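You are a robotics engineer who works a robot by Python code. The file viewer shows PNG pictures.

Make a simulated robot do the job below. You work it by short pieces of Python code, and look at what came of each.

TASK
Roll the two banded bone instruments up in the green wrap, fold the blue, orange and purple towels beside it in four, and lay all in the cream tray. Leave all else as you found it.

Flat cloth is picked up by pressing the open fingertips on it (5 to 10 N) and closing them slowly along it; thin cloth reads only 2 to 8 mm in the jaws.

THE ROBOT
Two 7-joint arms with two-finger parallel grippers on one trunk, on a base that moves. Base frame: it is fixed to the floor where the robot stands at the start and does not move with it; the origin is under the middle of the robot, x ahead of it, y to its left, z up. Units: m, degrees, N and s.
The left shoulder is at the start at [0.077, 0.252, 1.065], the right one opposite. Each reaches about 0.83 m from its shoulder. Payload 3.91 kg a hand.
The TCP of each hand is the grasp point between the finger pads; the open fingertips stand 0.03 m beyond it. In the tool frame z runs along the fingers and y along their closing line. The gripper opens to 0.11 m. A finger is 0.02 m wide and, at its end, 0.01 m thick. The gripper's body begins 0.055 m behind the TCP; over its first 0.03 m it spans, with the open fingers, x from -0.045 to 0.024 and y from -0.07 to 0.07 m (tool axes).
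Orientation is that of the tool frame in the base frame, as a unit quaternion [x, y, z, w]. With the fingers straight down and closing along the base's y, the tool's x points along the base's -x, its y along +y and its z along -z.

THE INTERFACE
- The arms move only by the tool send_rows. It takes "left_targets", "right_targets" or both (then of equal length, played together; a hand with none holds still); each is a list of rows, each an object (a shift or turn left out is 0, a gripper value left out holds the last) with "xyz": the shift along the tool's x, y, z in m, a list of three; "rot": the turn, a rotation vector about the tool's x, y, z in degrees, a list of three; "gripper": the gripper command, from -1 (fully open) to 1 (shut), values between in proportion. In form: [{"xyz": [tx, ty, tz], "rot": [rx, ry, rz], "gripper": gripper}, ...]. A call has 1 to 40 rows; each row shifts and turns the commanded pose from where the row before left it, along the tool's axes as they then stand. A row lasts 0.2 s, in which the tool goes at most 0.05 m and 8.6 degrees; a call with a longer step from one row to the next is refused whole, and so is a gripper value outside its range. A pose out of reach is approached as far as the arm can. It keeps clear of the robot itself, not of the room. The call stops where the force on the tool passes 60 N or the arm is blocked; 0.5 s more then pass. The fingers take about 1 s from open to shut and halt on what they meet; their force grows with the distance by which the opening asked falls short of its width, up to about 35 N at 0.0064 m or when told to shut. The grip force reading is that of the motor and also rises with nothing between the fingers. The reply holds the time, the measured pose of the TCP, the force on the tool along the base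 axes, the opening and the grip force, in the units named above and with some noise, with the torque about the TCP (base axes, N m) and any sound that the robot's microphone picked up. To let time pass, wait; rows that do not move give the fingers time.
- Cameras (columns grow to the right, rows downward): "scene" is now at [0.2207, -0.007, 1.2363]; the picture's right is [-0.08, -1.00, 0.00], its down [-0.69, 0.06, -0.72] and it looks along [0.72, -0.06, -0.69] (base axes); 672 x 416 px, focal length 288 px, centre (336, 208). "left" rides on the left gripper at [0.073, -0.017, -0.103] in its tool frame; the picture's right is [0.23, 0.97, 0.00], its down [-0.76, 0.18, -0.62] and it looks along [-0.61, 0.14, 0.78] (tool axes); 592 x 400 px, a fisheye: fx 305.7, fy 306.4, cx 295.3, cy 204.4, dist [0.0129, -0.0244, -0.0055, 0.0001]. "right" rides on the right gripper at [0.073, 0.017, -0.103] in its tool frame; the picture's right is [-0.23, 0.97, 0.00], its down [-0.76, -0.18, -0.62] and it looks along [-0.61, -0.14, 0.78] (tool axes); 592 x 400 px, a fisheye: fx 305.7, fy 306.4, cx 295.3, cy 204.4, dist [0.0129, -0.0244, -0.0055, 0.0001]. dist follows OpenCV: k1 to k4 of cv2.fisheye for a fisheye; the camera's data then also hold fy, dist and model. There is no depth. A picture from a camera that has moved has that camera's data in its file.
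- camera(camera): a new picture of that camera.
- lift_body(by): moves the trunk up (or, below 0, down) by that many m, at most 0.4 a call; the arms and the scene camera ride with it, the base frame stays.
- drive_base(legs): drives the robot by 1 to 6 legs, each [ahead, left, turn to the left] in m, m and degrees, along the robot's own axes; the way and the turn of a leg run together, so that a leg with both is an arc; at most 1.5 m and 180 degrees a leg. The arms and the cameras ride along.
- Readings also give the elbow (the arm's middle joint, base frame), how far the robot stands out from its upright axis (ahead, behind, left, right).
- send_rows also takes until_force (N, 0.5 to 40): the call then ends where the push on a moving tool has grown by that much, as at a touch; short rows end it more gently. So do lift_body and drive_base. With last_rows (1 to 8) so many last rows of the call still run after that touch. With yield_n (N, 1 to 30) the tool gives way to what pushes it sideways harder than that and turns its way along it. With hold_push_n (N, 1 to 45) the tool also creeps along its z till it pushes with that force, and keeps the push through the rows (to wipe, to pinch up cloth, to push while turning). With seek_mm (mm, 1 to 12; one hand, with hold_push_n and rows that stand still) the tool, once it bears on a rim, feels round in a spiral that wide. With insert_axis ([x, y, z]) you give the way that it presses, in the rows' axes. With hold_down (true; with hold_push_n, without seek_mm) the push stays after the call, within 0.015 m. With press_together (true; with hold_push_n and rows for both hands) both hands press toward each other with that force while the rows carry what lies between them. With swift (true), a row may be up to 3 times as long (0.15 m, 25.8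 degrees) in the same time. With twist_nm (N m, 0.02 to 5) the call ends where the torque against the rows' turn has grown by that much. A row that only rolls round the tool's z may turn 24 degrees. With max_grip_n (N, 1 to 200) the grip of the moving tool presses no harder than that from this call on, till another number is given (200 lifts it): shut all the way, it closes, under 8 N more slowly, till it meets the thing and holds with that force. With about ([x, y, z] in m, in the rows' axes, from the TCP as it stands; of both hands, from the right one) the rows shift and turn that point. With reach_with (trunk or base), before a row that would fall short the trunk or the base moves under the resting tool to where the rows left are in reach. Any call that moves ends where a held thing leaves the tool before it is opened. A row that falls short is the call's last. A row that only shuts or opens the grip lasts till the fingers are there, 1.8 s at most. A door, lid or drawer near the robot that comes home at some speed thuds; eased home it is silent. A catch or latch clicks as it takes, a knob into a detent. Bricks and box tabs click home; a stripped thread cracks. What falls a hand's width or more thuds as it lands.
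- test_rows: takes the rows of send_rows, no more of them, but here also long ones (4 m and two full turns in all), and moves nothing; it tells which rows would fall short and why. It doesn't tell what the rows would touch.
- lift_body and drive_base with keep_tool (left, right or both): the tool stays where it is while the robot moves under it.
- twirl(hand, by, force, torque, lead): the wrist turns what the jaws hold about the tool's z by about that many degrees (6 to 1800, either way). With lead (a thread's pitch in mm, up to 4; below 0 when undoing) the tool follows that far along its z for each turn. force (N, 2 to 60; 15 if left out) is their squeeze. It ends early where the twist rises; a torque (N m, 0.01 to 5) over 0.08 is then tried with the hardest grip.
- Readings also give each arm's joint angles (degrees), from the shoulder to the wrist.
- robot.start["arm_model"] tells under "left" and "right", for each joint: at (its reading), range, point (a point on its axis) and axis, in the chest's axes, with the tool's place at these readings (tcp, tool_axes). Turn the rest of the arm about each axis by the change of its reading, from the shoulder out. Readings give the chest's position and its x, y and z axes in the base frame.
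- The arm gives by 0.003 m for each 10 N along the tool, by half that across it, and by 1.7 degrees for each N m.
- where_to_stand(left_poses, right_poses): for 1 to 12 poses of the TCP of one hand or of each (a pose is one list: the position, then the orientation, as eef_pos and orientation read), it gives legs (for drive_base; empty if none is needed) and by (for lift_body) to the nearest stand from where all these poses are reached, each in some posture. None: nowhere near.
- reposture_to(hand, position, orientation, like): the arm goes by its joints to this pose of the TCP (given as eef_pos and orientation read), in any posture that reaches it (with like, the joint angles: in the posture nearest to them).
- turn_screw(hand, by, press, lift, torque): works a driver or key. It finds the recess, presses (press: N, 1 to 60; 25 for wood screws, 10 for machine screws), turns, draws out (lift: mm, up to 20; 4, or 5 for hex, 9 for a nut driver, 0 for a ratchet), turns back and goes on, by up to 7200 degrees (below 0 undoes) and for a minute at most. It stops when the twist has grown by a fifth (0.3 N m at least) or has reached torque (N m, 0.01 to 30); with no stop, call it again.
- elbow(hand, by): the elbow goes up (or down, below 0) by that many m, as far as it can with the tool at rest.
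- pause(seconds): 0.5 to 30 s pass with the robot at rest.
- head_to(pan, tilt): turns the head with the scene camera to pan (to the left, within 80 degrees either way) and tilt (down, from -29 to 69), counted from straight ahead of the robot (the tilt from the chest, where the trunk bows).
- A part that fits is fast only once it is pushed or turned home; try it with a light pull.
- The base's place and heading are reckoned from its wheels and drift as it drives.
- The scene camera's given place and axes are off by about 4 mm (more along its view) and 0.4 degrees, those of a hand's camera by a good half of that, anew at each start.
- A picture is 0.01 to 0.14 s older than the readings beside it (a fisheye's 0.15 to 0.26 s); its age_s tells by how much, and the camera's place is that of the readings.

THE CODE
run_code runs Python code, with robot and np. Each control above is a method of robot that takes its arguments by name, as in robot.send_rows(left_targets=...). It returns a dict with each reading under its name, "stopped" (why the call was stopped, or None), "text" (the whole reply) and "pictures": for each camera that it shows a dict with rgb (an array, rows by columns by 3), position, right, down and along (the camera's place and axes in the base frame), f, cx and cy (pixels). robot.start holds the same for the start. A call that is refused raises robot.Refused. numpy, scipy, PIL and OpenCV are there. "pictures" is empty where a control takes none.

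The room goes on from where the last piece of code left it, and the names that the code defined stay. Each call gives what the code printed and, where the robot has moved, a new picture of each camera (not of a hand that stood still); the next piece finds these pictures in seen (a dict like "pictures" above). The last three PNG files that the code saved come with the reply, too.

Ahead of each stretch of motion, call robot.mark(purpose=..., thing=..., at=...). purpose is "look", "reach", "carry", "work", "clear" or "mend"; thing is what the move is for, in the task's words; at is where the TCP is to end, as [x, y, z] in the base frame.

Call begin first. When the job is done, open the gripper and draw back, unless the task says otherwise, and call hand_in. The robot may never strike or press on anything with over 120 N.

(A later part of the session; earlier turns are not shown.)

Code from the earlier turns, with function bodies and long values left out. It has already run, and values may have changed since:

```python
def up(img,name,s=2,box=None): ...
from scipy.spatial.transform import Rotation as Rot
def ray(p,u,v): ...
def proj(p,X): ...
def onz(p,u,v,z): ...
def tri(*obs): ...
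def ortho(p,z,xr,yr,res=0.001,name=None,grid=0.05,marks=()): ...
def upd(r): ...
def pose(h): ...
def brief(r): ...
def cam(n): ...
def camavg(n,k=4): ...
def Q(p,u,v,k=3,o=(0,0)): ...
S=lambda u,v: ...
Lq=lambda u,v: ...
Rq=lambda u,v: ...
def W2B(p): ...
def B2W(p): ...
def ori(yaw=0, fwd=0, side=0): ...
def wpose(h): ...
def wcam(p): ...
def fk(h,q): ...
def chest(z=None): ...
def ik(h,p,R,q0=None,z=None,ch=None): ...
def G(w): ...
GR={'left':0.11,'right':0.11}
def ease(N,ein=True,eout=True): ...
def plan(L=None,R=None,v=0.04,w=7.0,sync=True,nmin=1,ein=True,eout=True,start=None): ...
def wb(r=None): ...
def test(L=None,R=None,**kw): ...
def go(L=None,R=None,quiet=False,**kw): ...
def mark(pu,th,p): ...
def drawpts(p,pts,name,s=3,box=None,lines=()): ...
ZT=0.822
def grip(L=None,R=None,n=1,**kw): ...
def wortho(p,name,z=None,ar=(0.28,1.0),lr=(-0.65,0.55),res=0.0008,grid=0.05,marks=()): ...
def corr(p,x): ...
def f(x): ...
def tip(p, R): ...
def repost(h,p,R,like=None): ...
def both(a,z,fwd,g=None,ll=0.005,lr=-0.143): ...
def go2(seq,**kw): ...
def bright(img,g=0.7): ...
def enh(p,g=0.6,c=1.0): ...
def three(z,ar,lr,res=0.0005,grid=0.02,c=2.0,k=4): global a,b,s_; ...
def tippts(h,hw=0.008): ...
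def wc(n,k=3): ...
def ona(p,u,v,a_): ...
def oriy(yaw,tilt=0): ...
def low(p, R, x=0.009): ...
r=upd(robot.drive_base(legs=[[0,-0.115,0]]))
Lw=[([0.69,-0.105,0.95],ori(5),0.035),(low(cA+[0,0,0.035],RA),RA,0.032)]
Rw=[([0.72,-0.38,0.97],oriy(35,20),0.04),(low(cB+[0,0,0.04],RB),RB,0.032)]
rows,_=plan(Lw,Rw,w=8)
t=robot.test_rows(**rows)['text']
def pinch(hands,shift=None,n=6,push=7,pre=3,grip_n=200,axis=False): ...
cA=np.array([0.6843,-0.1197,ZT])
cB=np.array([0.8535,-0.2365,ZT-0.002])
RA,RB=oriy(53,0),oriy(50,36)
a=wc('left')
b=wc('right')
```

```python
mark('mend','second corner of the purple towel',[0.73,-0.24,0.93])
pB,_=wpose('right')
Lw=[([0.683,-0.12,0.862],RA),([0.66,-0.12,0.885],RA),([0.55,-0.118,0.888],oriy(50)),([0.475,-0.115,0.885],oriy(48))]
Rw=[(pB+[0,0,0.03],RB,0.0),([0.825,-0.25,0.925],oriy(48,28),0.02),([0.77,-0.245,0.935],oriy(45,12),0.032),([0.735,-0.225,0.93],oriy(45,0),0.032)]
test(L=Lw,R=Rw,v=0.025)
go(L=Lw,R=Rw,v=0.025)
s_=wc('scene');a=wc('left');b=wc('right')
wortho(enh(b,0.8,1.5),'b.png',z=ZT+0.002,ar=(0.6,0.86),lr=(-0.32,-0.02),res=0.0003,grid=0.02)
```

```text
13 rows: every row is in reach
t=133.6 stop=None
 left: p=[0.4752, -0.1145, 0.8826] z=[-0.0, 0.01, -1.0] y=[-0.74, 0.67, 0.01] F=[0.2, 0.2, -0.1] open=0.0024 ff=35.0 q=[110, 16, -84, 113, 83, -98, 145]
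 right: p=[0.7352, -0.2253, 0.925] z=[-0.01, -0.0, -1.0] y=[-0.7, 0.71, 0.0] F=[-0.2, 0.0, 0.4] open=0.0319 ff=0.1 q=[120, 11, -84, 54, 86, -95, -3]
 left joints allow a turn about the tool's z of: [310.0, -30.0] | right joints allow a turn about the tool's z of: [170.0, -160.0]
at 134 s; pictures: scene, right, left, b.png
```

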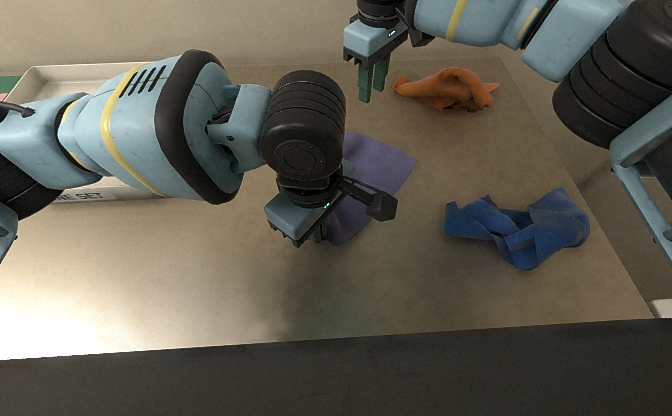

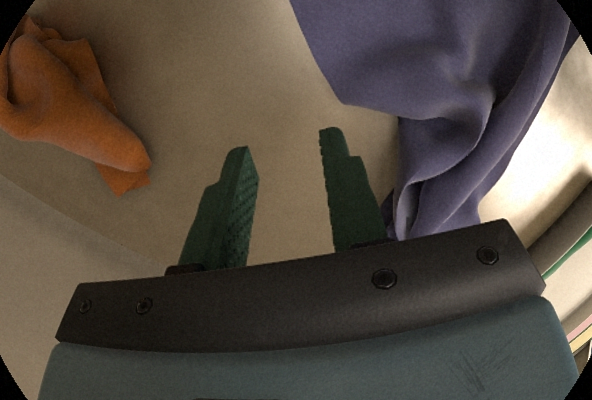

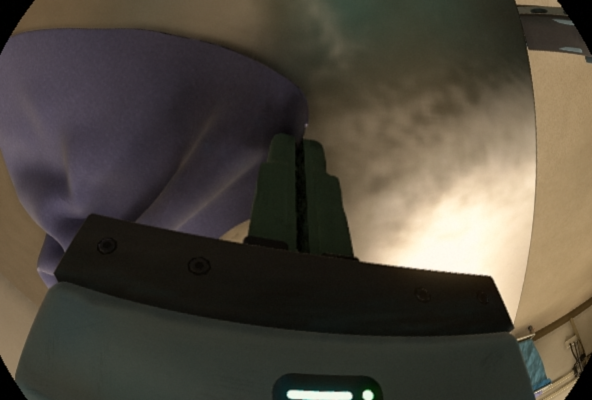

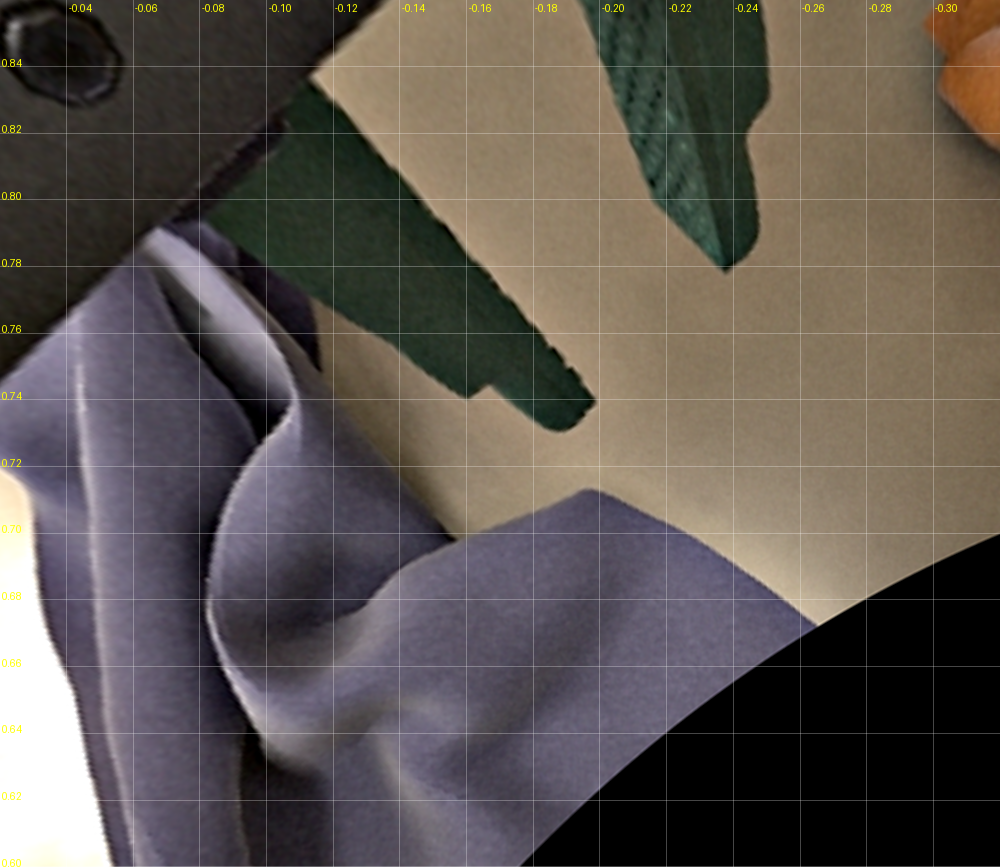

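```python
wortho(enh(s_,0.8,1.5),'a.png',z=ZT+0.002,ar=(0.42,0.8),lr=(-0.42,0.0),res=0.0004,grid=0.02);
```

```text
at 134 s; pictures: a.png
```

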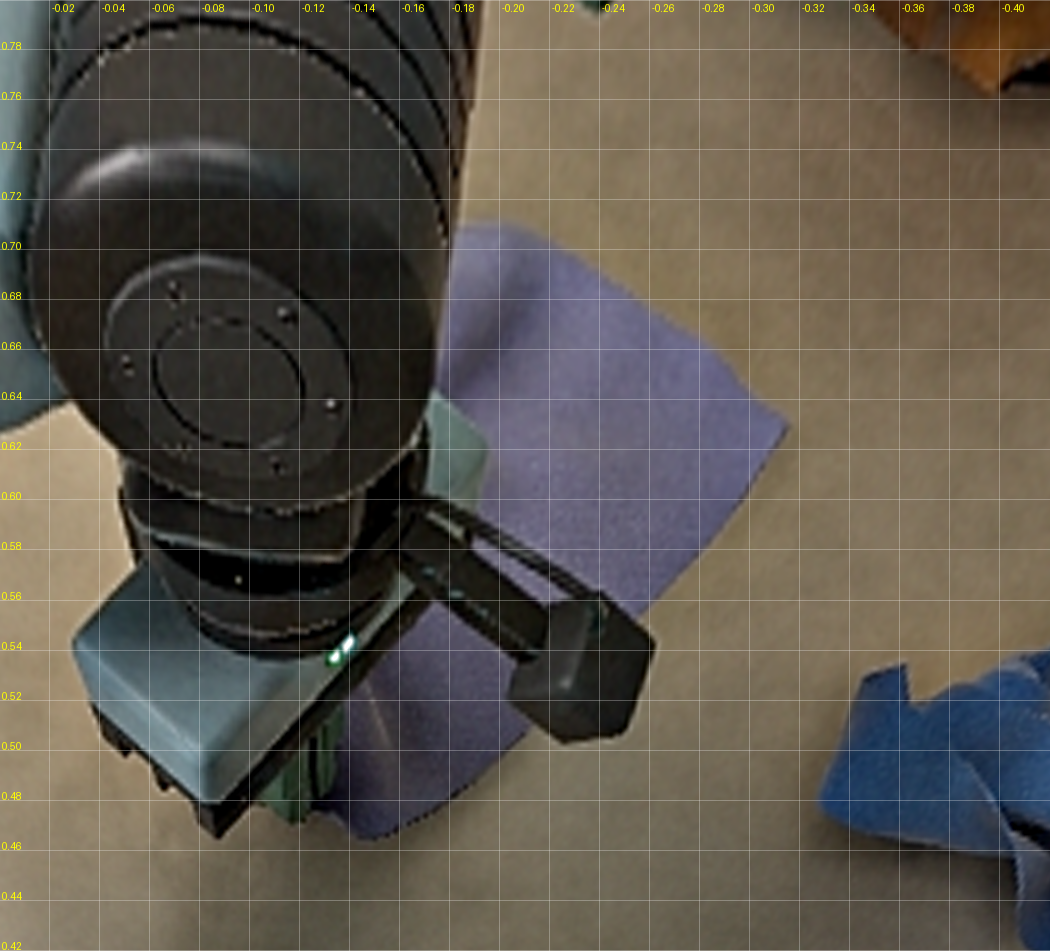

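```python
RB=oriy(4); cB=np.array([0.631,-0.286,ZT-0.002])
mark('reach','second corner of the purple towel',low(cB,RB))
go(R=[([0.67,-0.265,0.915],oriy(20)),(low(cB+[0,0,0.03],RB),RB)],w=8)
b=wc('right')
wortho(enh(b,0.8,1.5),'b.png',z=ZT+0.001,ar=(0.55,0.72),lr=(-0.38,-0.2),res=0.00025,grid=0.01);
```

```text
t=135.7 stop=None
 left: p=[0.4752, -0.1144, 0.8826] z=[-0.0, 0.01, -1.0] y=[-0.74, 0.67, 0.01] F=[0.2, 0.0, -0.2] open=0.0024 ff=34.8 q=[110, 16, -84, 113, 83, -98, 145]
 right: p=[0.6308, -0.2859, 0.8804] z=[0.0, -0.0, -1.0] y=[-0.08, 1.0, -0.0] F=[-0.3, -0.3, 0.0] open=0.0319 ff=0.1 q=[114, 34, -86, 94, 85, -91, 54]
 right joints allow a turn about the tool's z of: [120.0, -220.0]
at 136 s; pictures: scene, right, b.png
```

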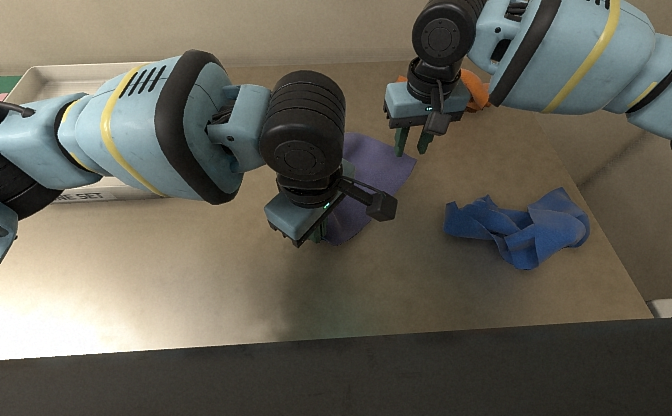

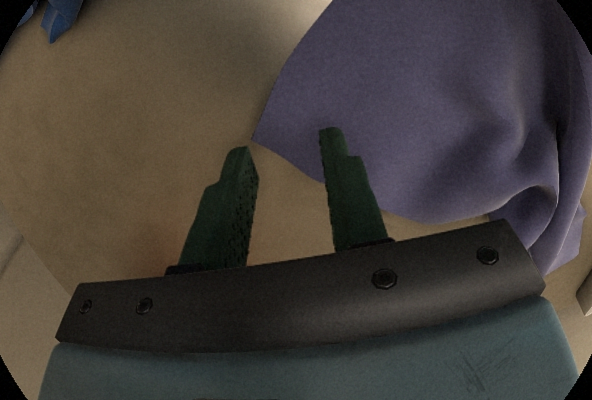

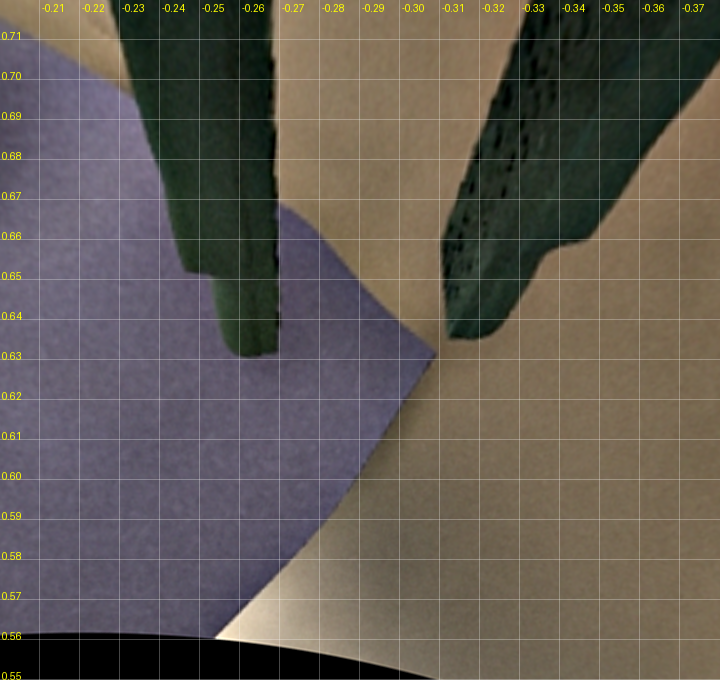

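```python
cB=np.array([0.629,-0.284,ZT-0.002])
go(R=[(low(cB+[0,0,0.007],RB),RB)],v=0.02,until_force=4,quiet=True)
mark('work','pinch the second corner of the purple towel',low(cB,RB))
pinch(['right'])
def od(d,yh):
    z=np.array(d,float);z/=np.linalg.norm(z);y=np.array(yh,float);y-=z*(y@z);y/=np.linalg.norm(y)
    return Rot.from_matrix(np.stack([np.cross(y,z),y,z],1))
def swing(yaw,d):
    z=np.array(d,float);z/=np.linalg.norm(z);ax=np.cross([0,0,-1],z);s=np.linalg.norm(ax)
    return (Rot.from_rotvec(ax/s*np.arctan2(s,-z[2])) if s>1e-6 else Rot.identity())*ori(yaw)
print(chest())
for a_ in (0.55,0.62):
  for d in [(0.55,0.45,-0.7),(0.7,0.3,-0.65),(0.75,0.45,-0.48)]:
    RL=swing(40,(d[0],-d[1],d[2])); RR=swing(-40,d)
    print(a_,d,ik('left',tip([a_,0.0,ZT+0.33],RL),RL),ik('right',tip([a_,-0.26,ZT+0.33],RR),RR))
```

```text
t=141.3 stop=None
 left: p=[0.4749, -0.1145, 0.8826] z=[-0.0, 0.01, -1.0] y=[-0.74, 0.67, 0.01] F=[0.2, 0.0, -0.4] open=0.0024 ff=34.9 q=[110, 16, -84, 113, 83, -98, 145]
 right: p=[0.6296, -0.2842, 0.8515] z=[0.01, 0.0, -1.0] y=[-0.07, 1.0, 0.0] F=[0.8, -0.9, 6.3] open=0.0 ff=27.7 q=[111, 34, -86, 93, 82, -89, 55]
 right joints allow a turn about the tool's z of: [120.0, -220.0]
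(array([ 0.14124273, -0.11757424,  1.1033    ]), array([[ 8.63952333e-01,  1.08328591e-02,  5.03457065e-01],
       [-9.40731502e-03,  9.99941318e-01, -5.37235819e-03],
       [-5.03485719e-01, -9.47178203e-05,  8.64003543e-01]]))
0.55 (0.55, 0.45, -0.7) (array([124.,  45., -49., 126.,  88., -90., 122.]), 0.0, array([0.41, 0.35, 1.13])) (array([131.,  52., -58., 126.,  93., -82., 117.]), 0.0, array([ 0.37, -0.62,  1.15]))
0.55 (0.7, 0.3, -0.65) (array([128.,  42., -53., 132.,  77., -98., 126.]), 0.0, array([0.42, 0.34, 1.15])) (array([132.,  48., -57., 132.,  80., -91., 123.]), 0.0, array([ 0.39, -0.6 ,  1.16]))
0.55 (0.75, 0.45, -0.48) (array([121.,  50., -51., 139.,  69., -83., 128.]), 0.0, array([0.39, 0.37, 1.12])) (array([122.,  56., -52., 139.,  72., -78., 124.]), 0.0, array([ 0.36, -0.63,  1.12]))
0.62 (0.55, 0.45, -0.7) (array([122.,  41., -51., 114.,  82., -88., 111.]), 0.0, array([0.43, 0.33, 1.12])) (array([129.,  47., -60., 113.,  88., -80., 108.]), 0.0, array([ 0.39, -0.6 ,  1.14]))
0.62 (0.7, 0.3, -0.65) (array([128.,  41., -59., 120.,  72., -90., 116.]), 0.0, array([0.43, 0.33, 1.14])) (array([128.,  45., -60., 120.,  74., -87., 113.]), 0.0, array([ 0.4 , -0.59,  1.14]))
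0.62 (0.75, 0.45, -0.48) (array([119.,  48., -54., 127.,  65., -77., 119.]), 0.0, array([0.4 , 0.36, 1.11])) (array([118.,  51., -53., 127.,  68., -74., 115.]), 0.0, array([ 0.38, -0.62,  1.1 ]))
at 141 s; pictures: scene, right
```

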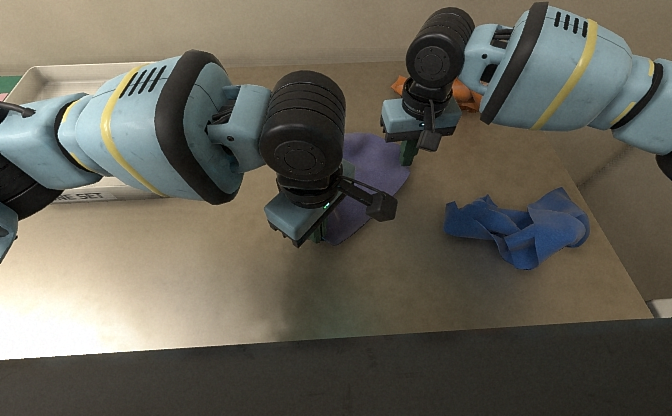

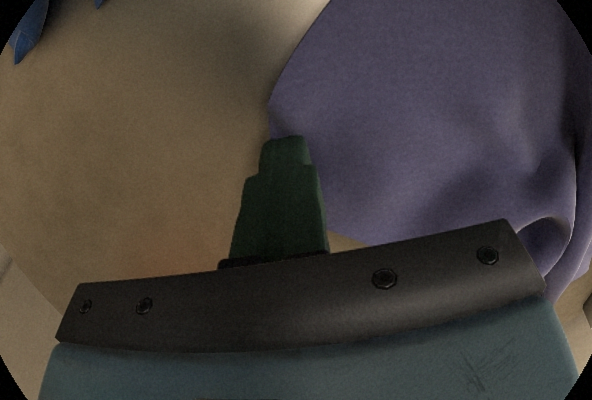

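```python
s_=wc('scene');a=wc('left');b=wc('right',6)
up(bright(b['rgb'],0.55),'a.png',6,(180,40,400,240)); up(bright(s_['rgb']),'b.png',10,(350,110,450,210)); up(bright(a['rgb'],0.55),'c.png',3,(0,0,400,280))
```

```text
at 141 s; pictures: a.png, b.png, c.png
```

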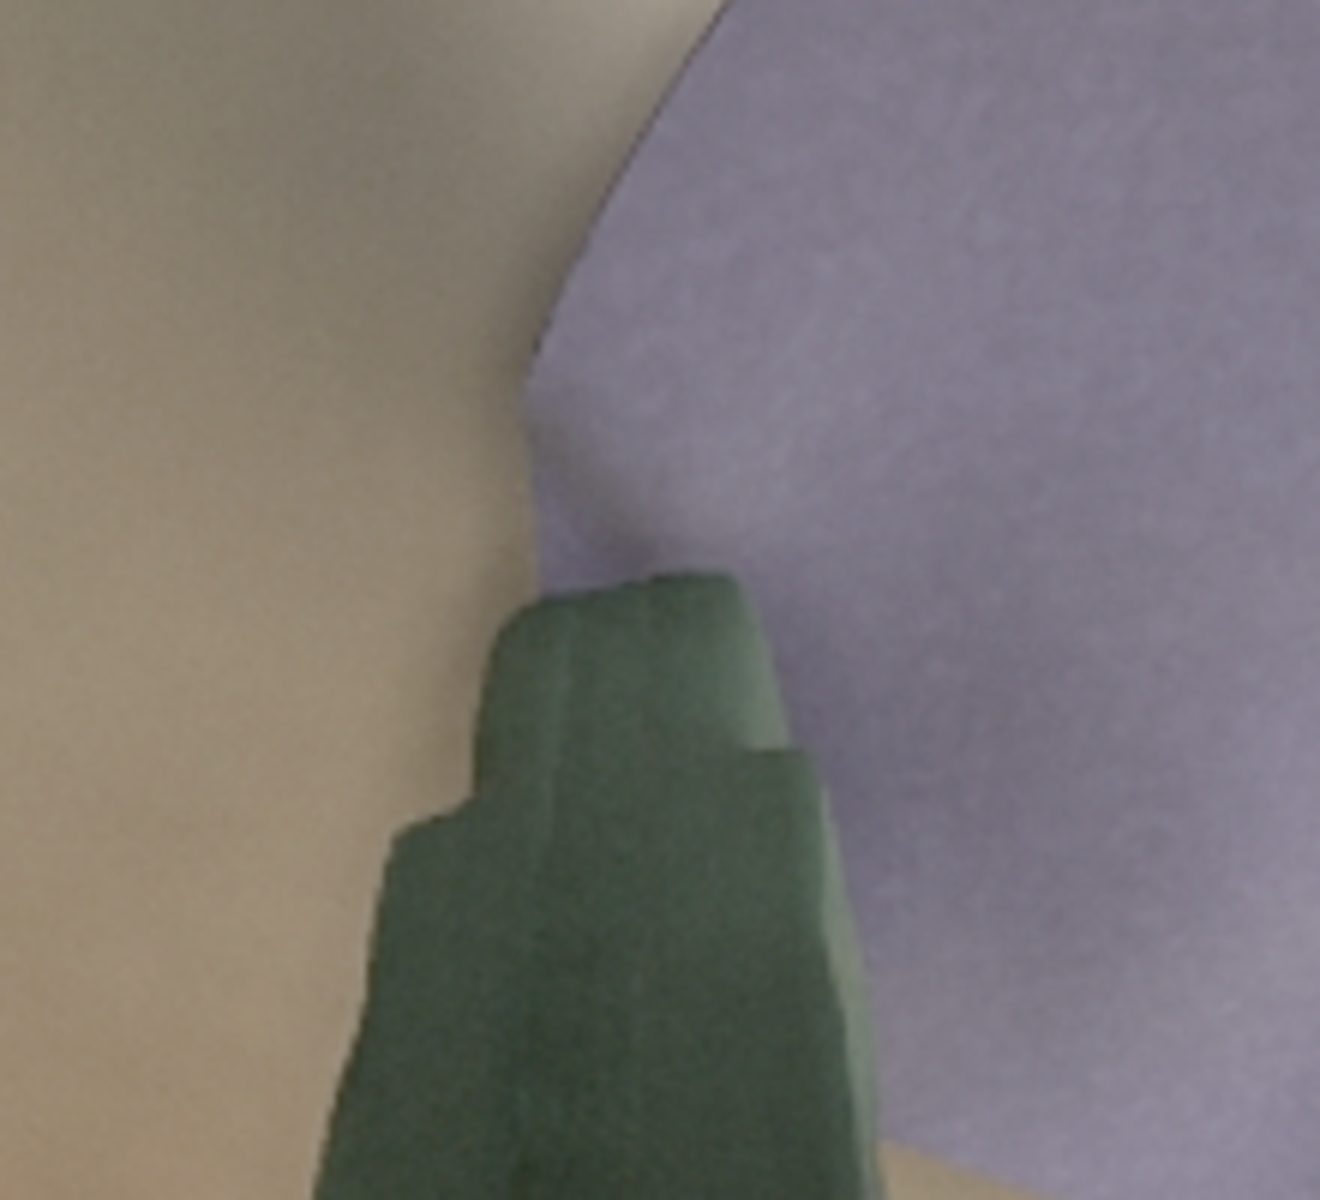

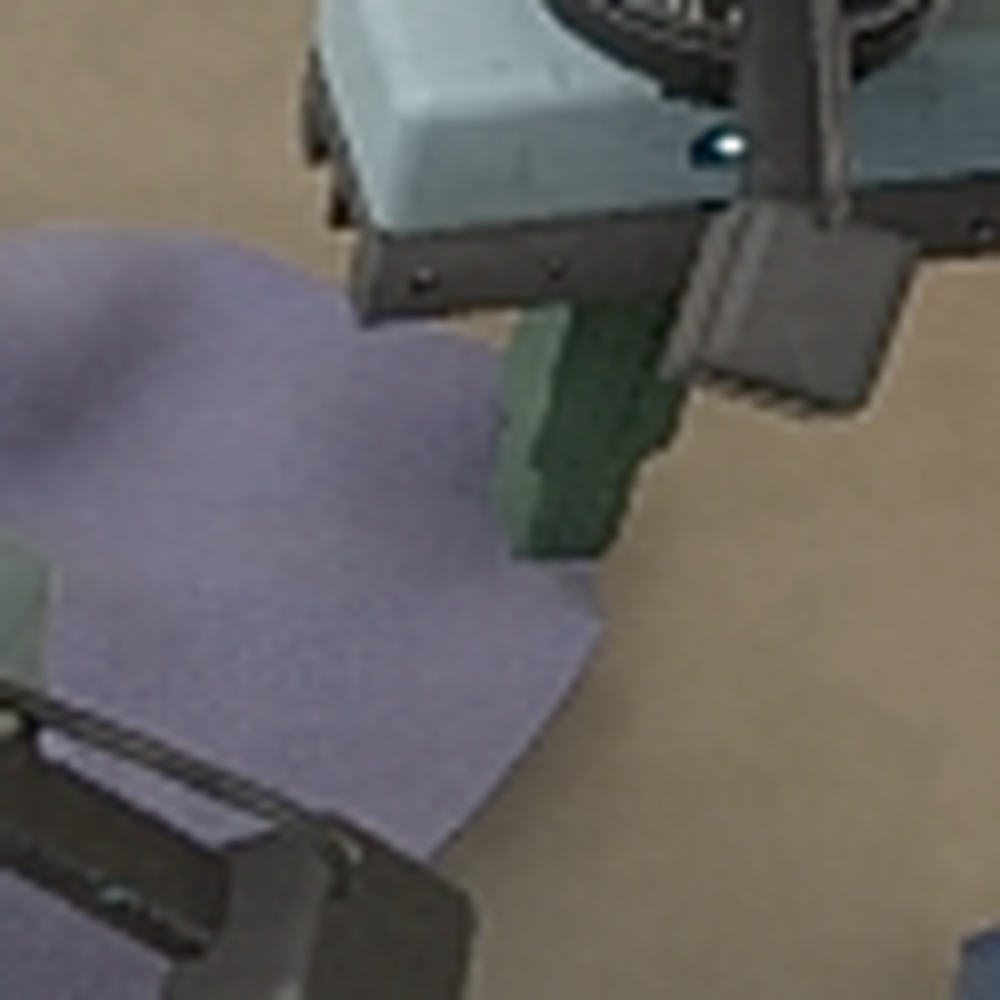

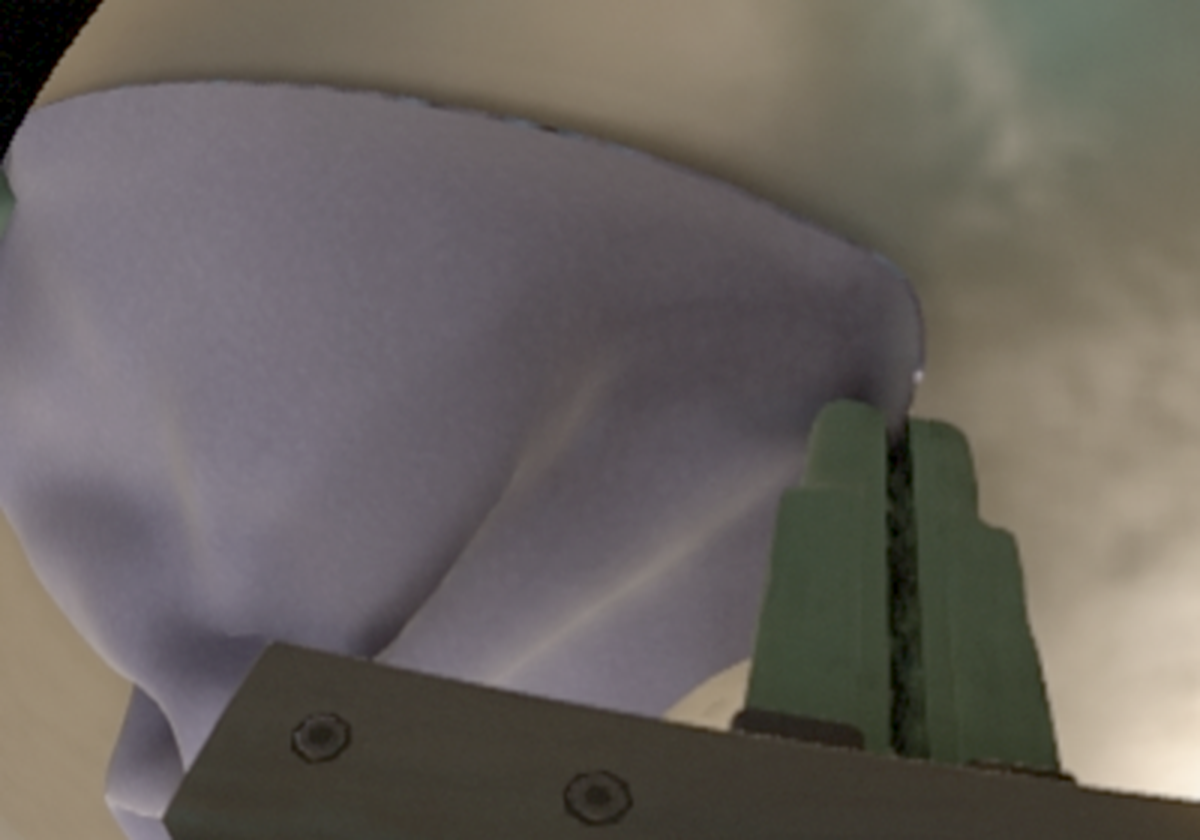

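```python
mark('mend','second corner of the purple towel',low(cB+[0,0.01,0.015],RB))
go(R=[(low(cB+[0,0,0.012],RB),RB,0.01),(low(cB+[0,0.009,0.02],RB),RB,0.05)],v=0.02)
b=wc('right')
wortho(enh(b,0.8,1.5),'b.png',z=ZT+0.001,ar=(0.55,0.72),lr=(-0.38,-0.2),res=0.00025,grid=0.01);
```

```text
t=142.6 stop=None
 left: p=[0.4752, -0.1145, 0.8826] z=[-0.0, 0.01, -1.0] y=[-0.74, 0.67, 0.01] F=[0.3, 0.2, -0.1] open=0.0024 ff=35.0 q=[110, 16, -84, 113, 83, -98, 145]
 right: p=[0.6288, -0.2746, 0.8662] z=[-0.0, -0.0, -1.0] y=[-0.07, 1.0, -0.0] F=[-0.2, -0.3, -0.3] open=0.0502 ff=0.0 q=[112, 32, -86, 93, 84, -91, 56]
 right joints allow a turn about the tool's z of: [120.0, -220.0]
at 143 s; pictures: scene, right, b.png
```

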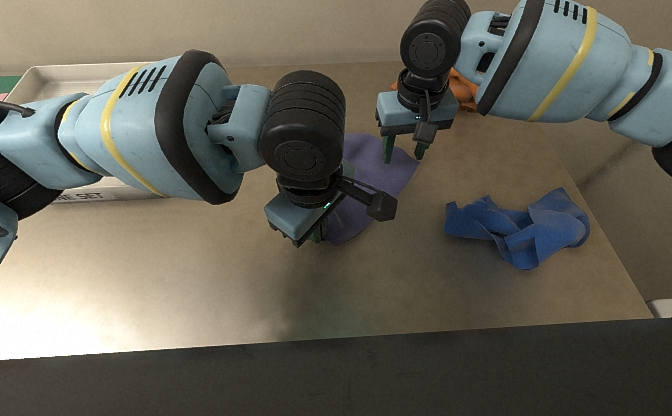

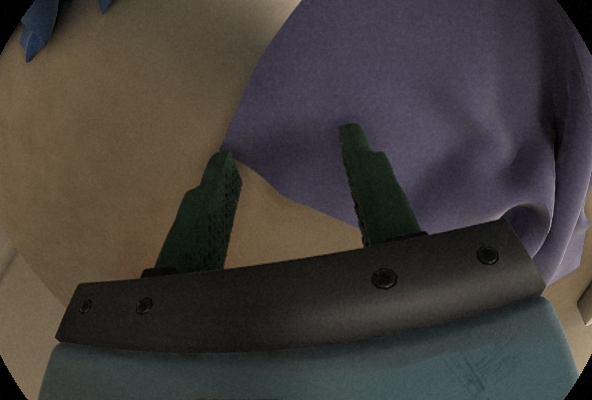

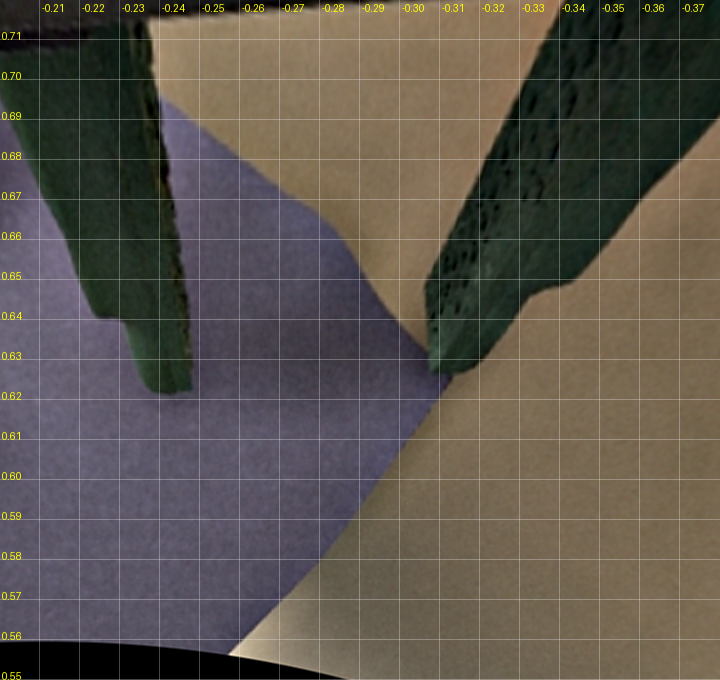

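```python
cB=np.array([0.625,-0.277,ZT-0.002])
go(R=[(low(cB+[0,0,0.007],RB),RB)],v=0.02,until_force=4,quiet=True)
pinch(['right'],n=10,push=8)
```

```text
t=148.9 stop=None
 left: p=[0.4749, -0.1144, 0.8826] z=[-0.0, 0.01, -1.0] y=[-0.74, 0.67, 0.01] F=[0.5, -0.1, -0.3] open=0.0024 ff=34.5 q=[110, 16, -84, 113, 83, -98, 145]
 right: p=[0.6253, -0.2767, 0.8513] z=[0.0, 0.01, -1.0] y=[-0.07, 1.0, 0.01] F=[1.1, 0.1, 7.9] open=0.0019 ff=34.8 q=[111, 33, -86, 94, 82, -89, 56]
 right joints allow a turn about the tool's z of: [120.0, -220.0]
at 149 s; pictures: scene, right
```

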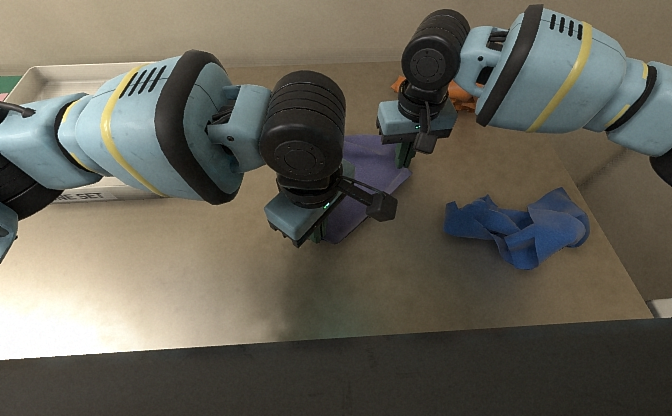

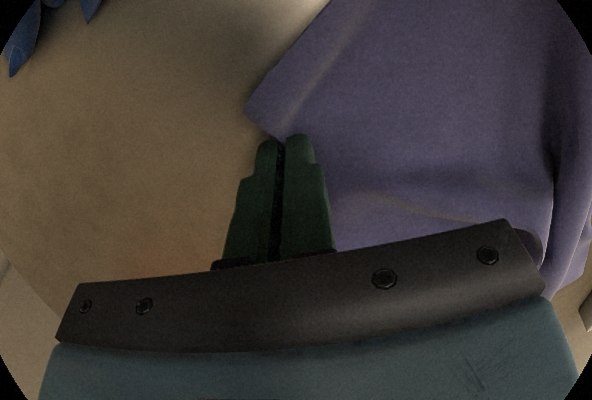

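```python
def pair(a_,z,k,half=0.117,lc=-0.125,g=None,yl=45,yr=-45,da=0.0):
    d=np.array([0.62*k,0.42*k,-np.sqrt(max(1-(0.62*k)**2-(0.42*k)**2,0.01))])
    RL=swing(yl,d*[1,-1,1]);RR=swing(yr,d)
    return (tip([a_+da,lc+half,ZT+z],RL),RL,g),(tip([a_-da+0.005,lc-half,ZT+z-0.002],RR),RR,g)
mark('work','spread the purple towel',pair(0.62,0.34,1)[0][0])
w1=((tip([0.51,-0.08,ZT+0.09],swing(47,[0.1,-0.05,-1])),swing(47,[0.1,-0.05,-1])),(tip([0.62,-0.27,ZT+0.07],swing(-12,[0.1,0.05,-1])),swing(-12,[0.1,0.05,-1])))
seq=[w1,pair(0.6,0.2,0.6,half=0.111,da=-0.015,yr=-35),pair(0.62,0.34,1)]
test(L=[s[0] for s in seq],R=[s[1] for s in seq])
go2(seq,v=0.03)
s_=wc('scene');a=wc('left');b=wc('right')
up(bright(s_['rgb']),'a.png',4,(180,0,500,260))
```

```text
13 rows: every row is in reach
t=152.4 stop=None
 left: p=[0.6024, 0.0064, 1.1815] z=[0.62, -0.42, -0.66] y=[-0.43, 0.52, -0.74] F=[-0.3, -0.4, -0.3] open=0.0024 ff=34.6 q=[126, 42, -56, 116, 80, -85, 119]
 right: p=[0.6081, -0.2532, 1.1766] z=[0.62, 0.42, -0.67] y=[0.44, 0.52, 0.73] F=[0.2, -1.0, -1.0] open=0.0019 ff=34.9 q=[128, 44, -60, 115, 81, -82, 117]
 left joints allow a turn about the tool's z of: [290.0, -50.0] | right joints allow a turn about the tool's z of: [60.0, -290.0]
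at 153 s; pictures: scene, right, left, a.png
```

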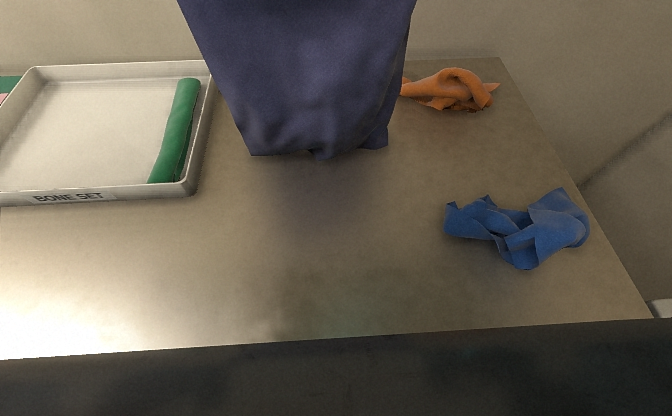

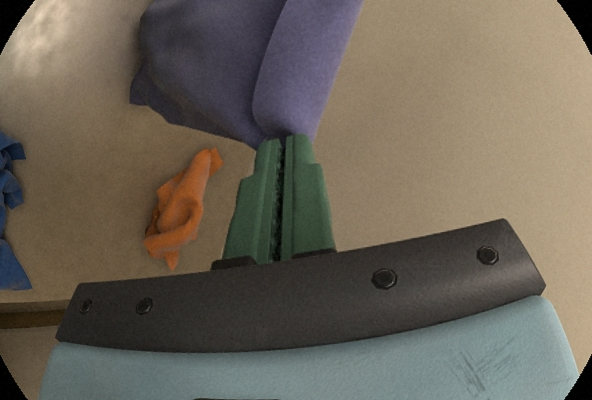

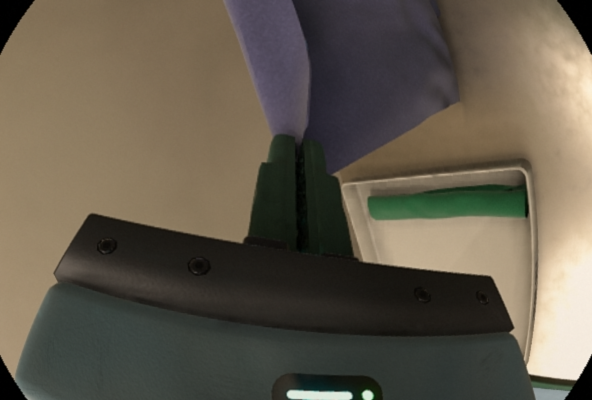

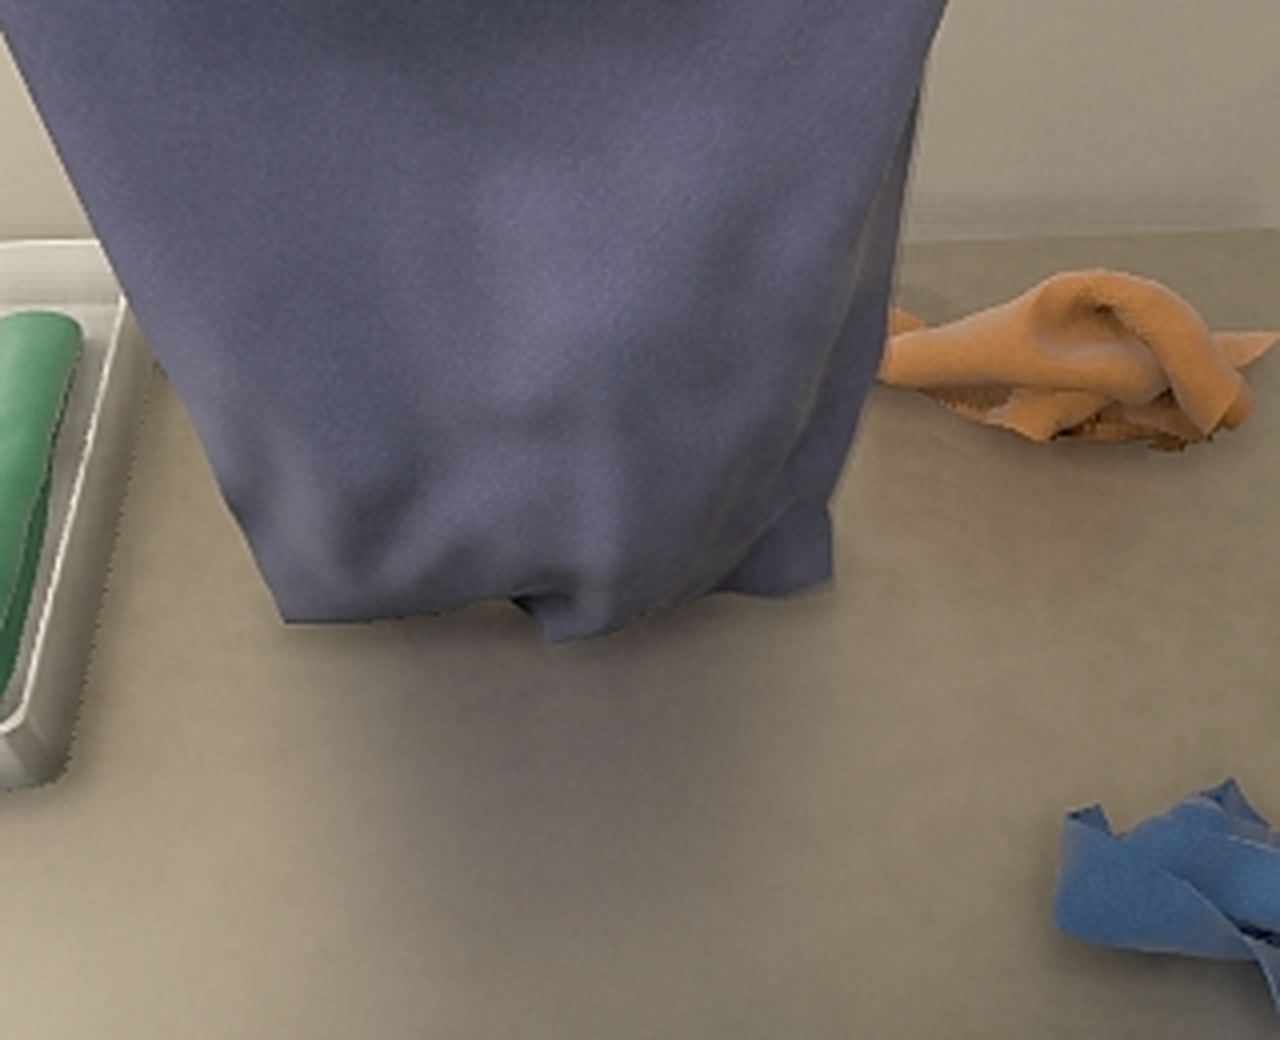

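```python
print(tri((s_,180+285/4,622/4),(a,460,101)),tri((s_,180+833/4,585/4),(b,130,103)))
for h in('left','right'):
    p,Rr=wpose(h); print(h,(p+Rr.apply([0,0,0.03])).round(3))
up(bright(a['rgb'],0.6),'b.png',4,(180,0,500,220)); up(bright(b['rgb'],0.6),'c.png',4,(100,0,420,220))
```

```text
(array([0.664 , 0.0036, 0.82  ]), [0.0013, 0.0013]) (array([ 0.6636, -0.259 ,  0.8322]), [0.0058, 0.0058])
left [ 0.621 -0.006  1.162]
right [ 0.627 -0.241  1.157]
at 153 s; pictures: b.png, c.png
```

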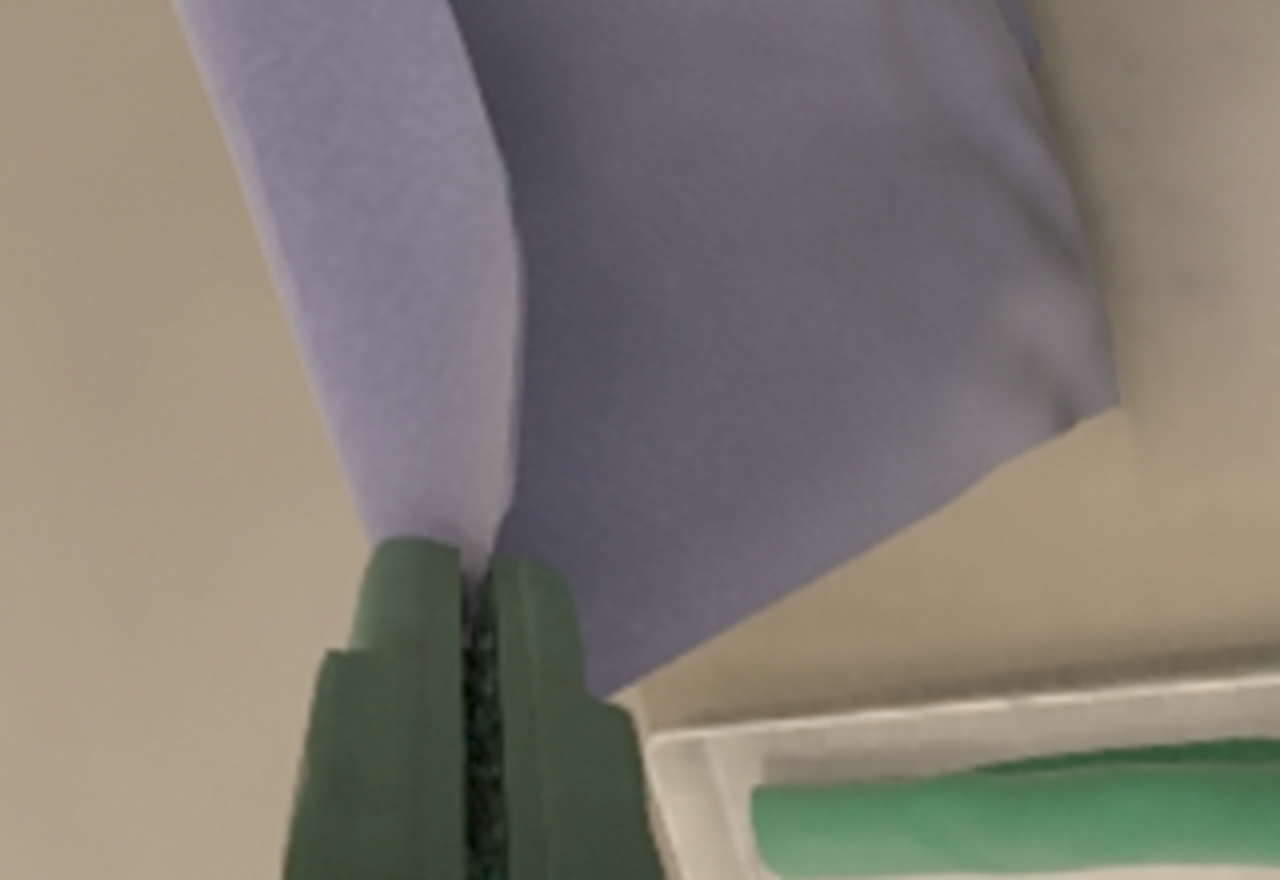

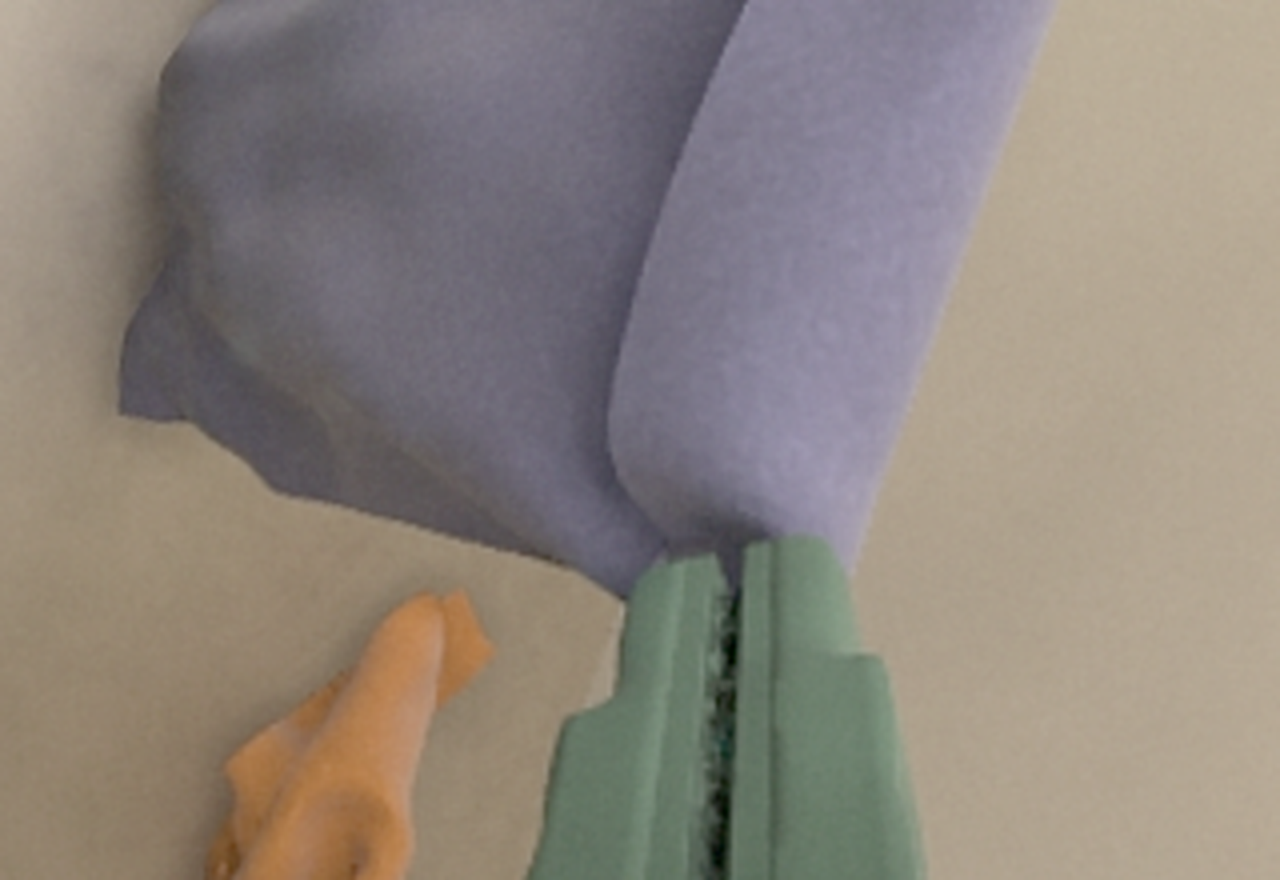

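```python
mark('work','spread the purple towel',pair(0.57,0.41,1.08)[0][0])
seq=[pair(0.57,0.41,1.08,half=0.119)]
test(L=[s[0] for s in seq],R=[s[1] for s in seq])
go2(seq,v=0.025)
s_=wc('scene');a=wc('left');b=wc('right')
up(bright(s_['rgb']),'a.png',4,(180,0,500,260)); up(bright(a['rgb'],0.6),'b.png',4,(180,0,500,220)); up(bright(b['rgb'],0.6),'c.png',4,(100,0,420,220))
```

```text
5 rows: left hand would fall short: row 5 (row 5: the arm would meet the robot's body; short by 0.005 m and 0.0 degrees; the last pose is in reach with the trunk moved by 0.05 m; with reach_with the robot looks for a place from which the rows are in reach)
t=154.7 stop=None
 left: p=[0.5531, 0.0067, 1.2447] z=[0.66, -0.45, -0.59] y=[-0.38, 0.48, -0.79] F=[-0.4, -0.4, -0.2] open=0.0024 ff=34.9 q=[133, 42, -51, 119, 84, -89, 124]
 right: p=[0.5554, -0.2569, 1.2472] z=[0.66, 0.45, -0.6] y=[0.38, 0.48, 0.79] F=[0.2, -0.9, -1.2] open=0.0019 ff=35.4 q=[135, 45, -54, 118, 86, -85, 122]
 left hand out of reach, approached as far as the arm can: row 6 (row 6: the arm would meet the robot's body; short by 0.005 m and 0.0 degrees) | left joints allow a turn about the tool's z of: [290.0, 0.0] | right joints allow a turn about the tool's z of: [50.0, -290.0]
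at 157 s; pictures: scene, right, left, a.png, b.png, c.png
```

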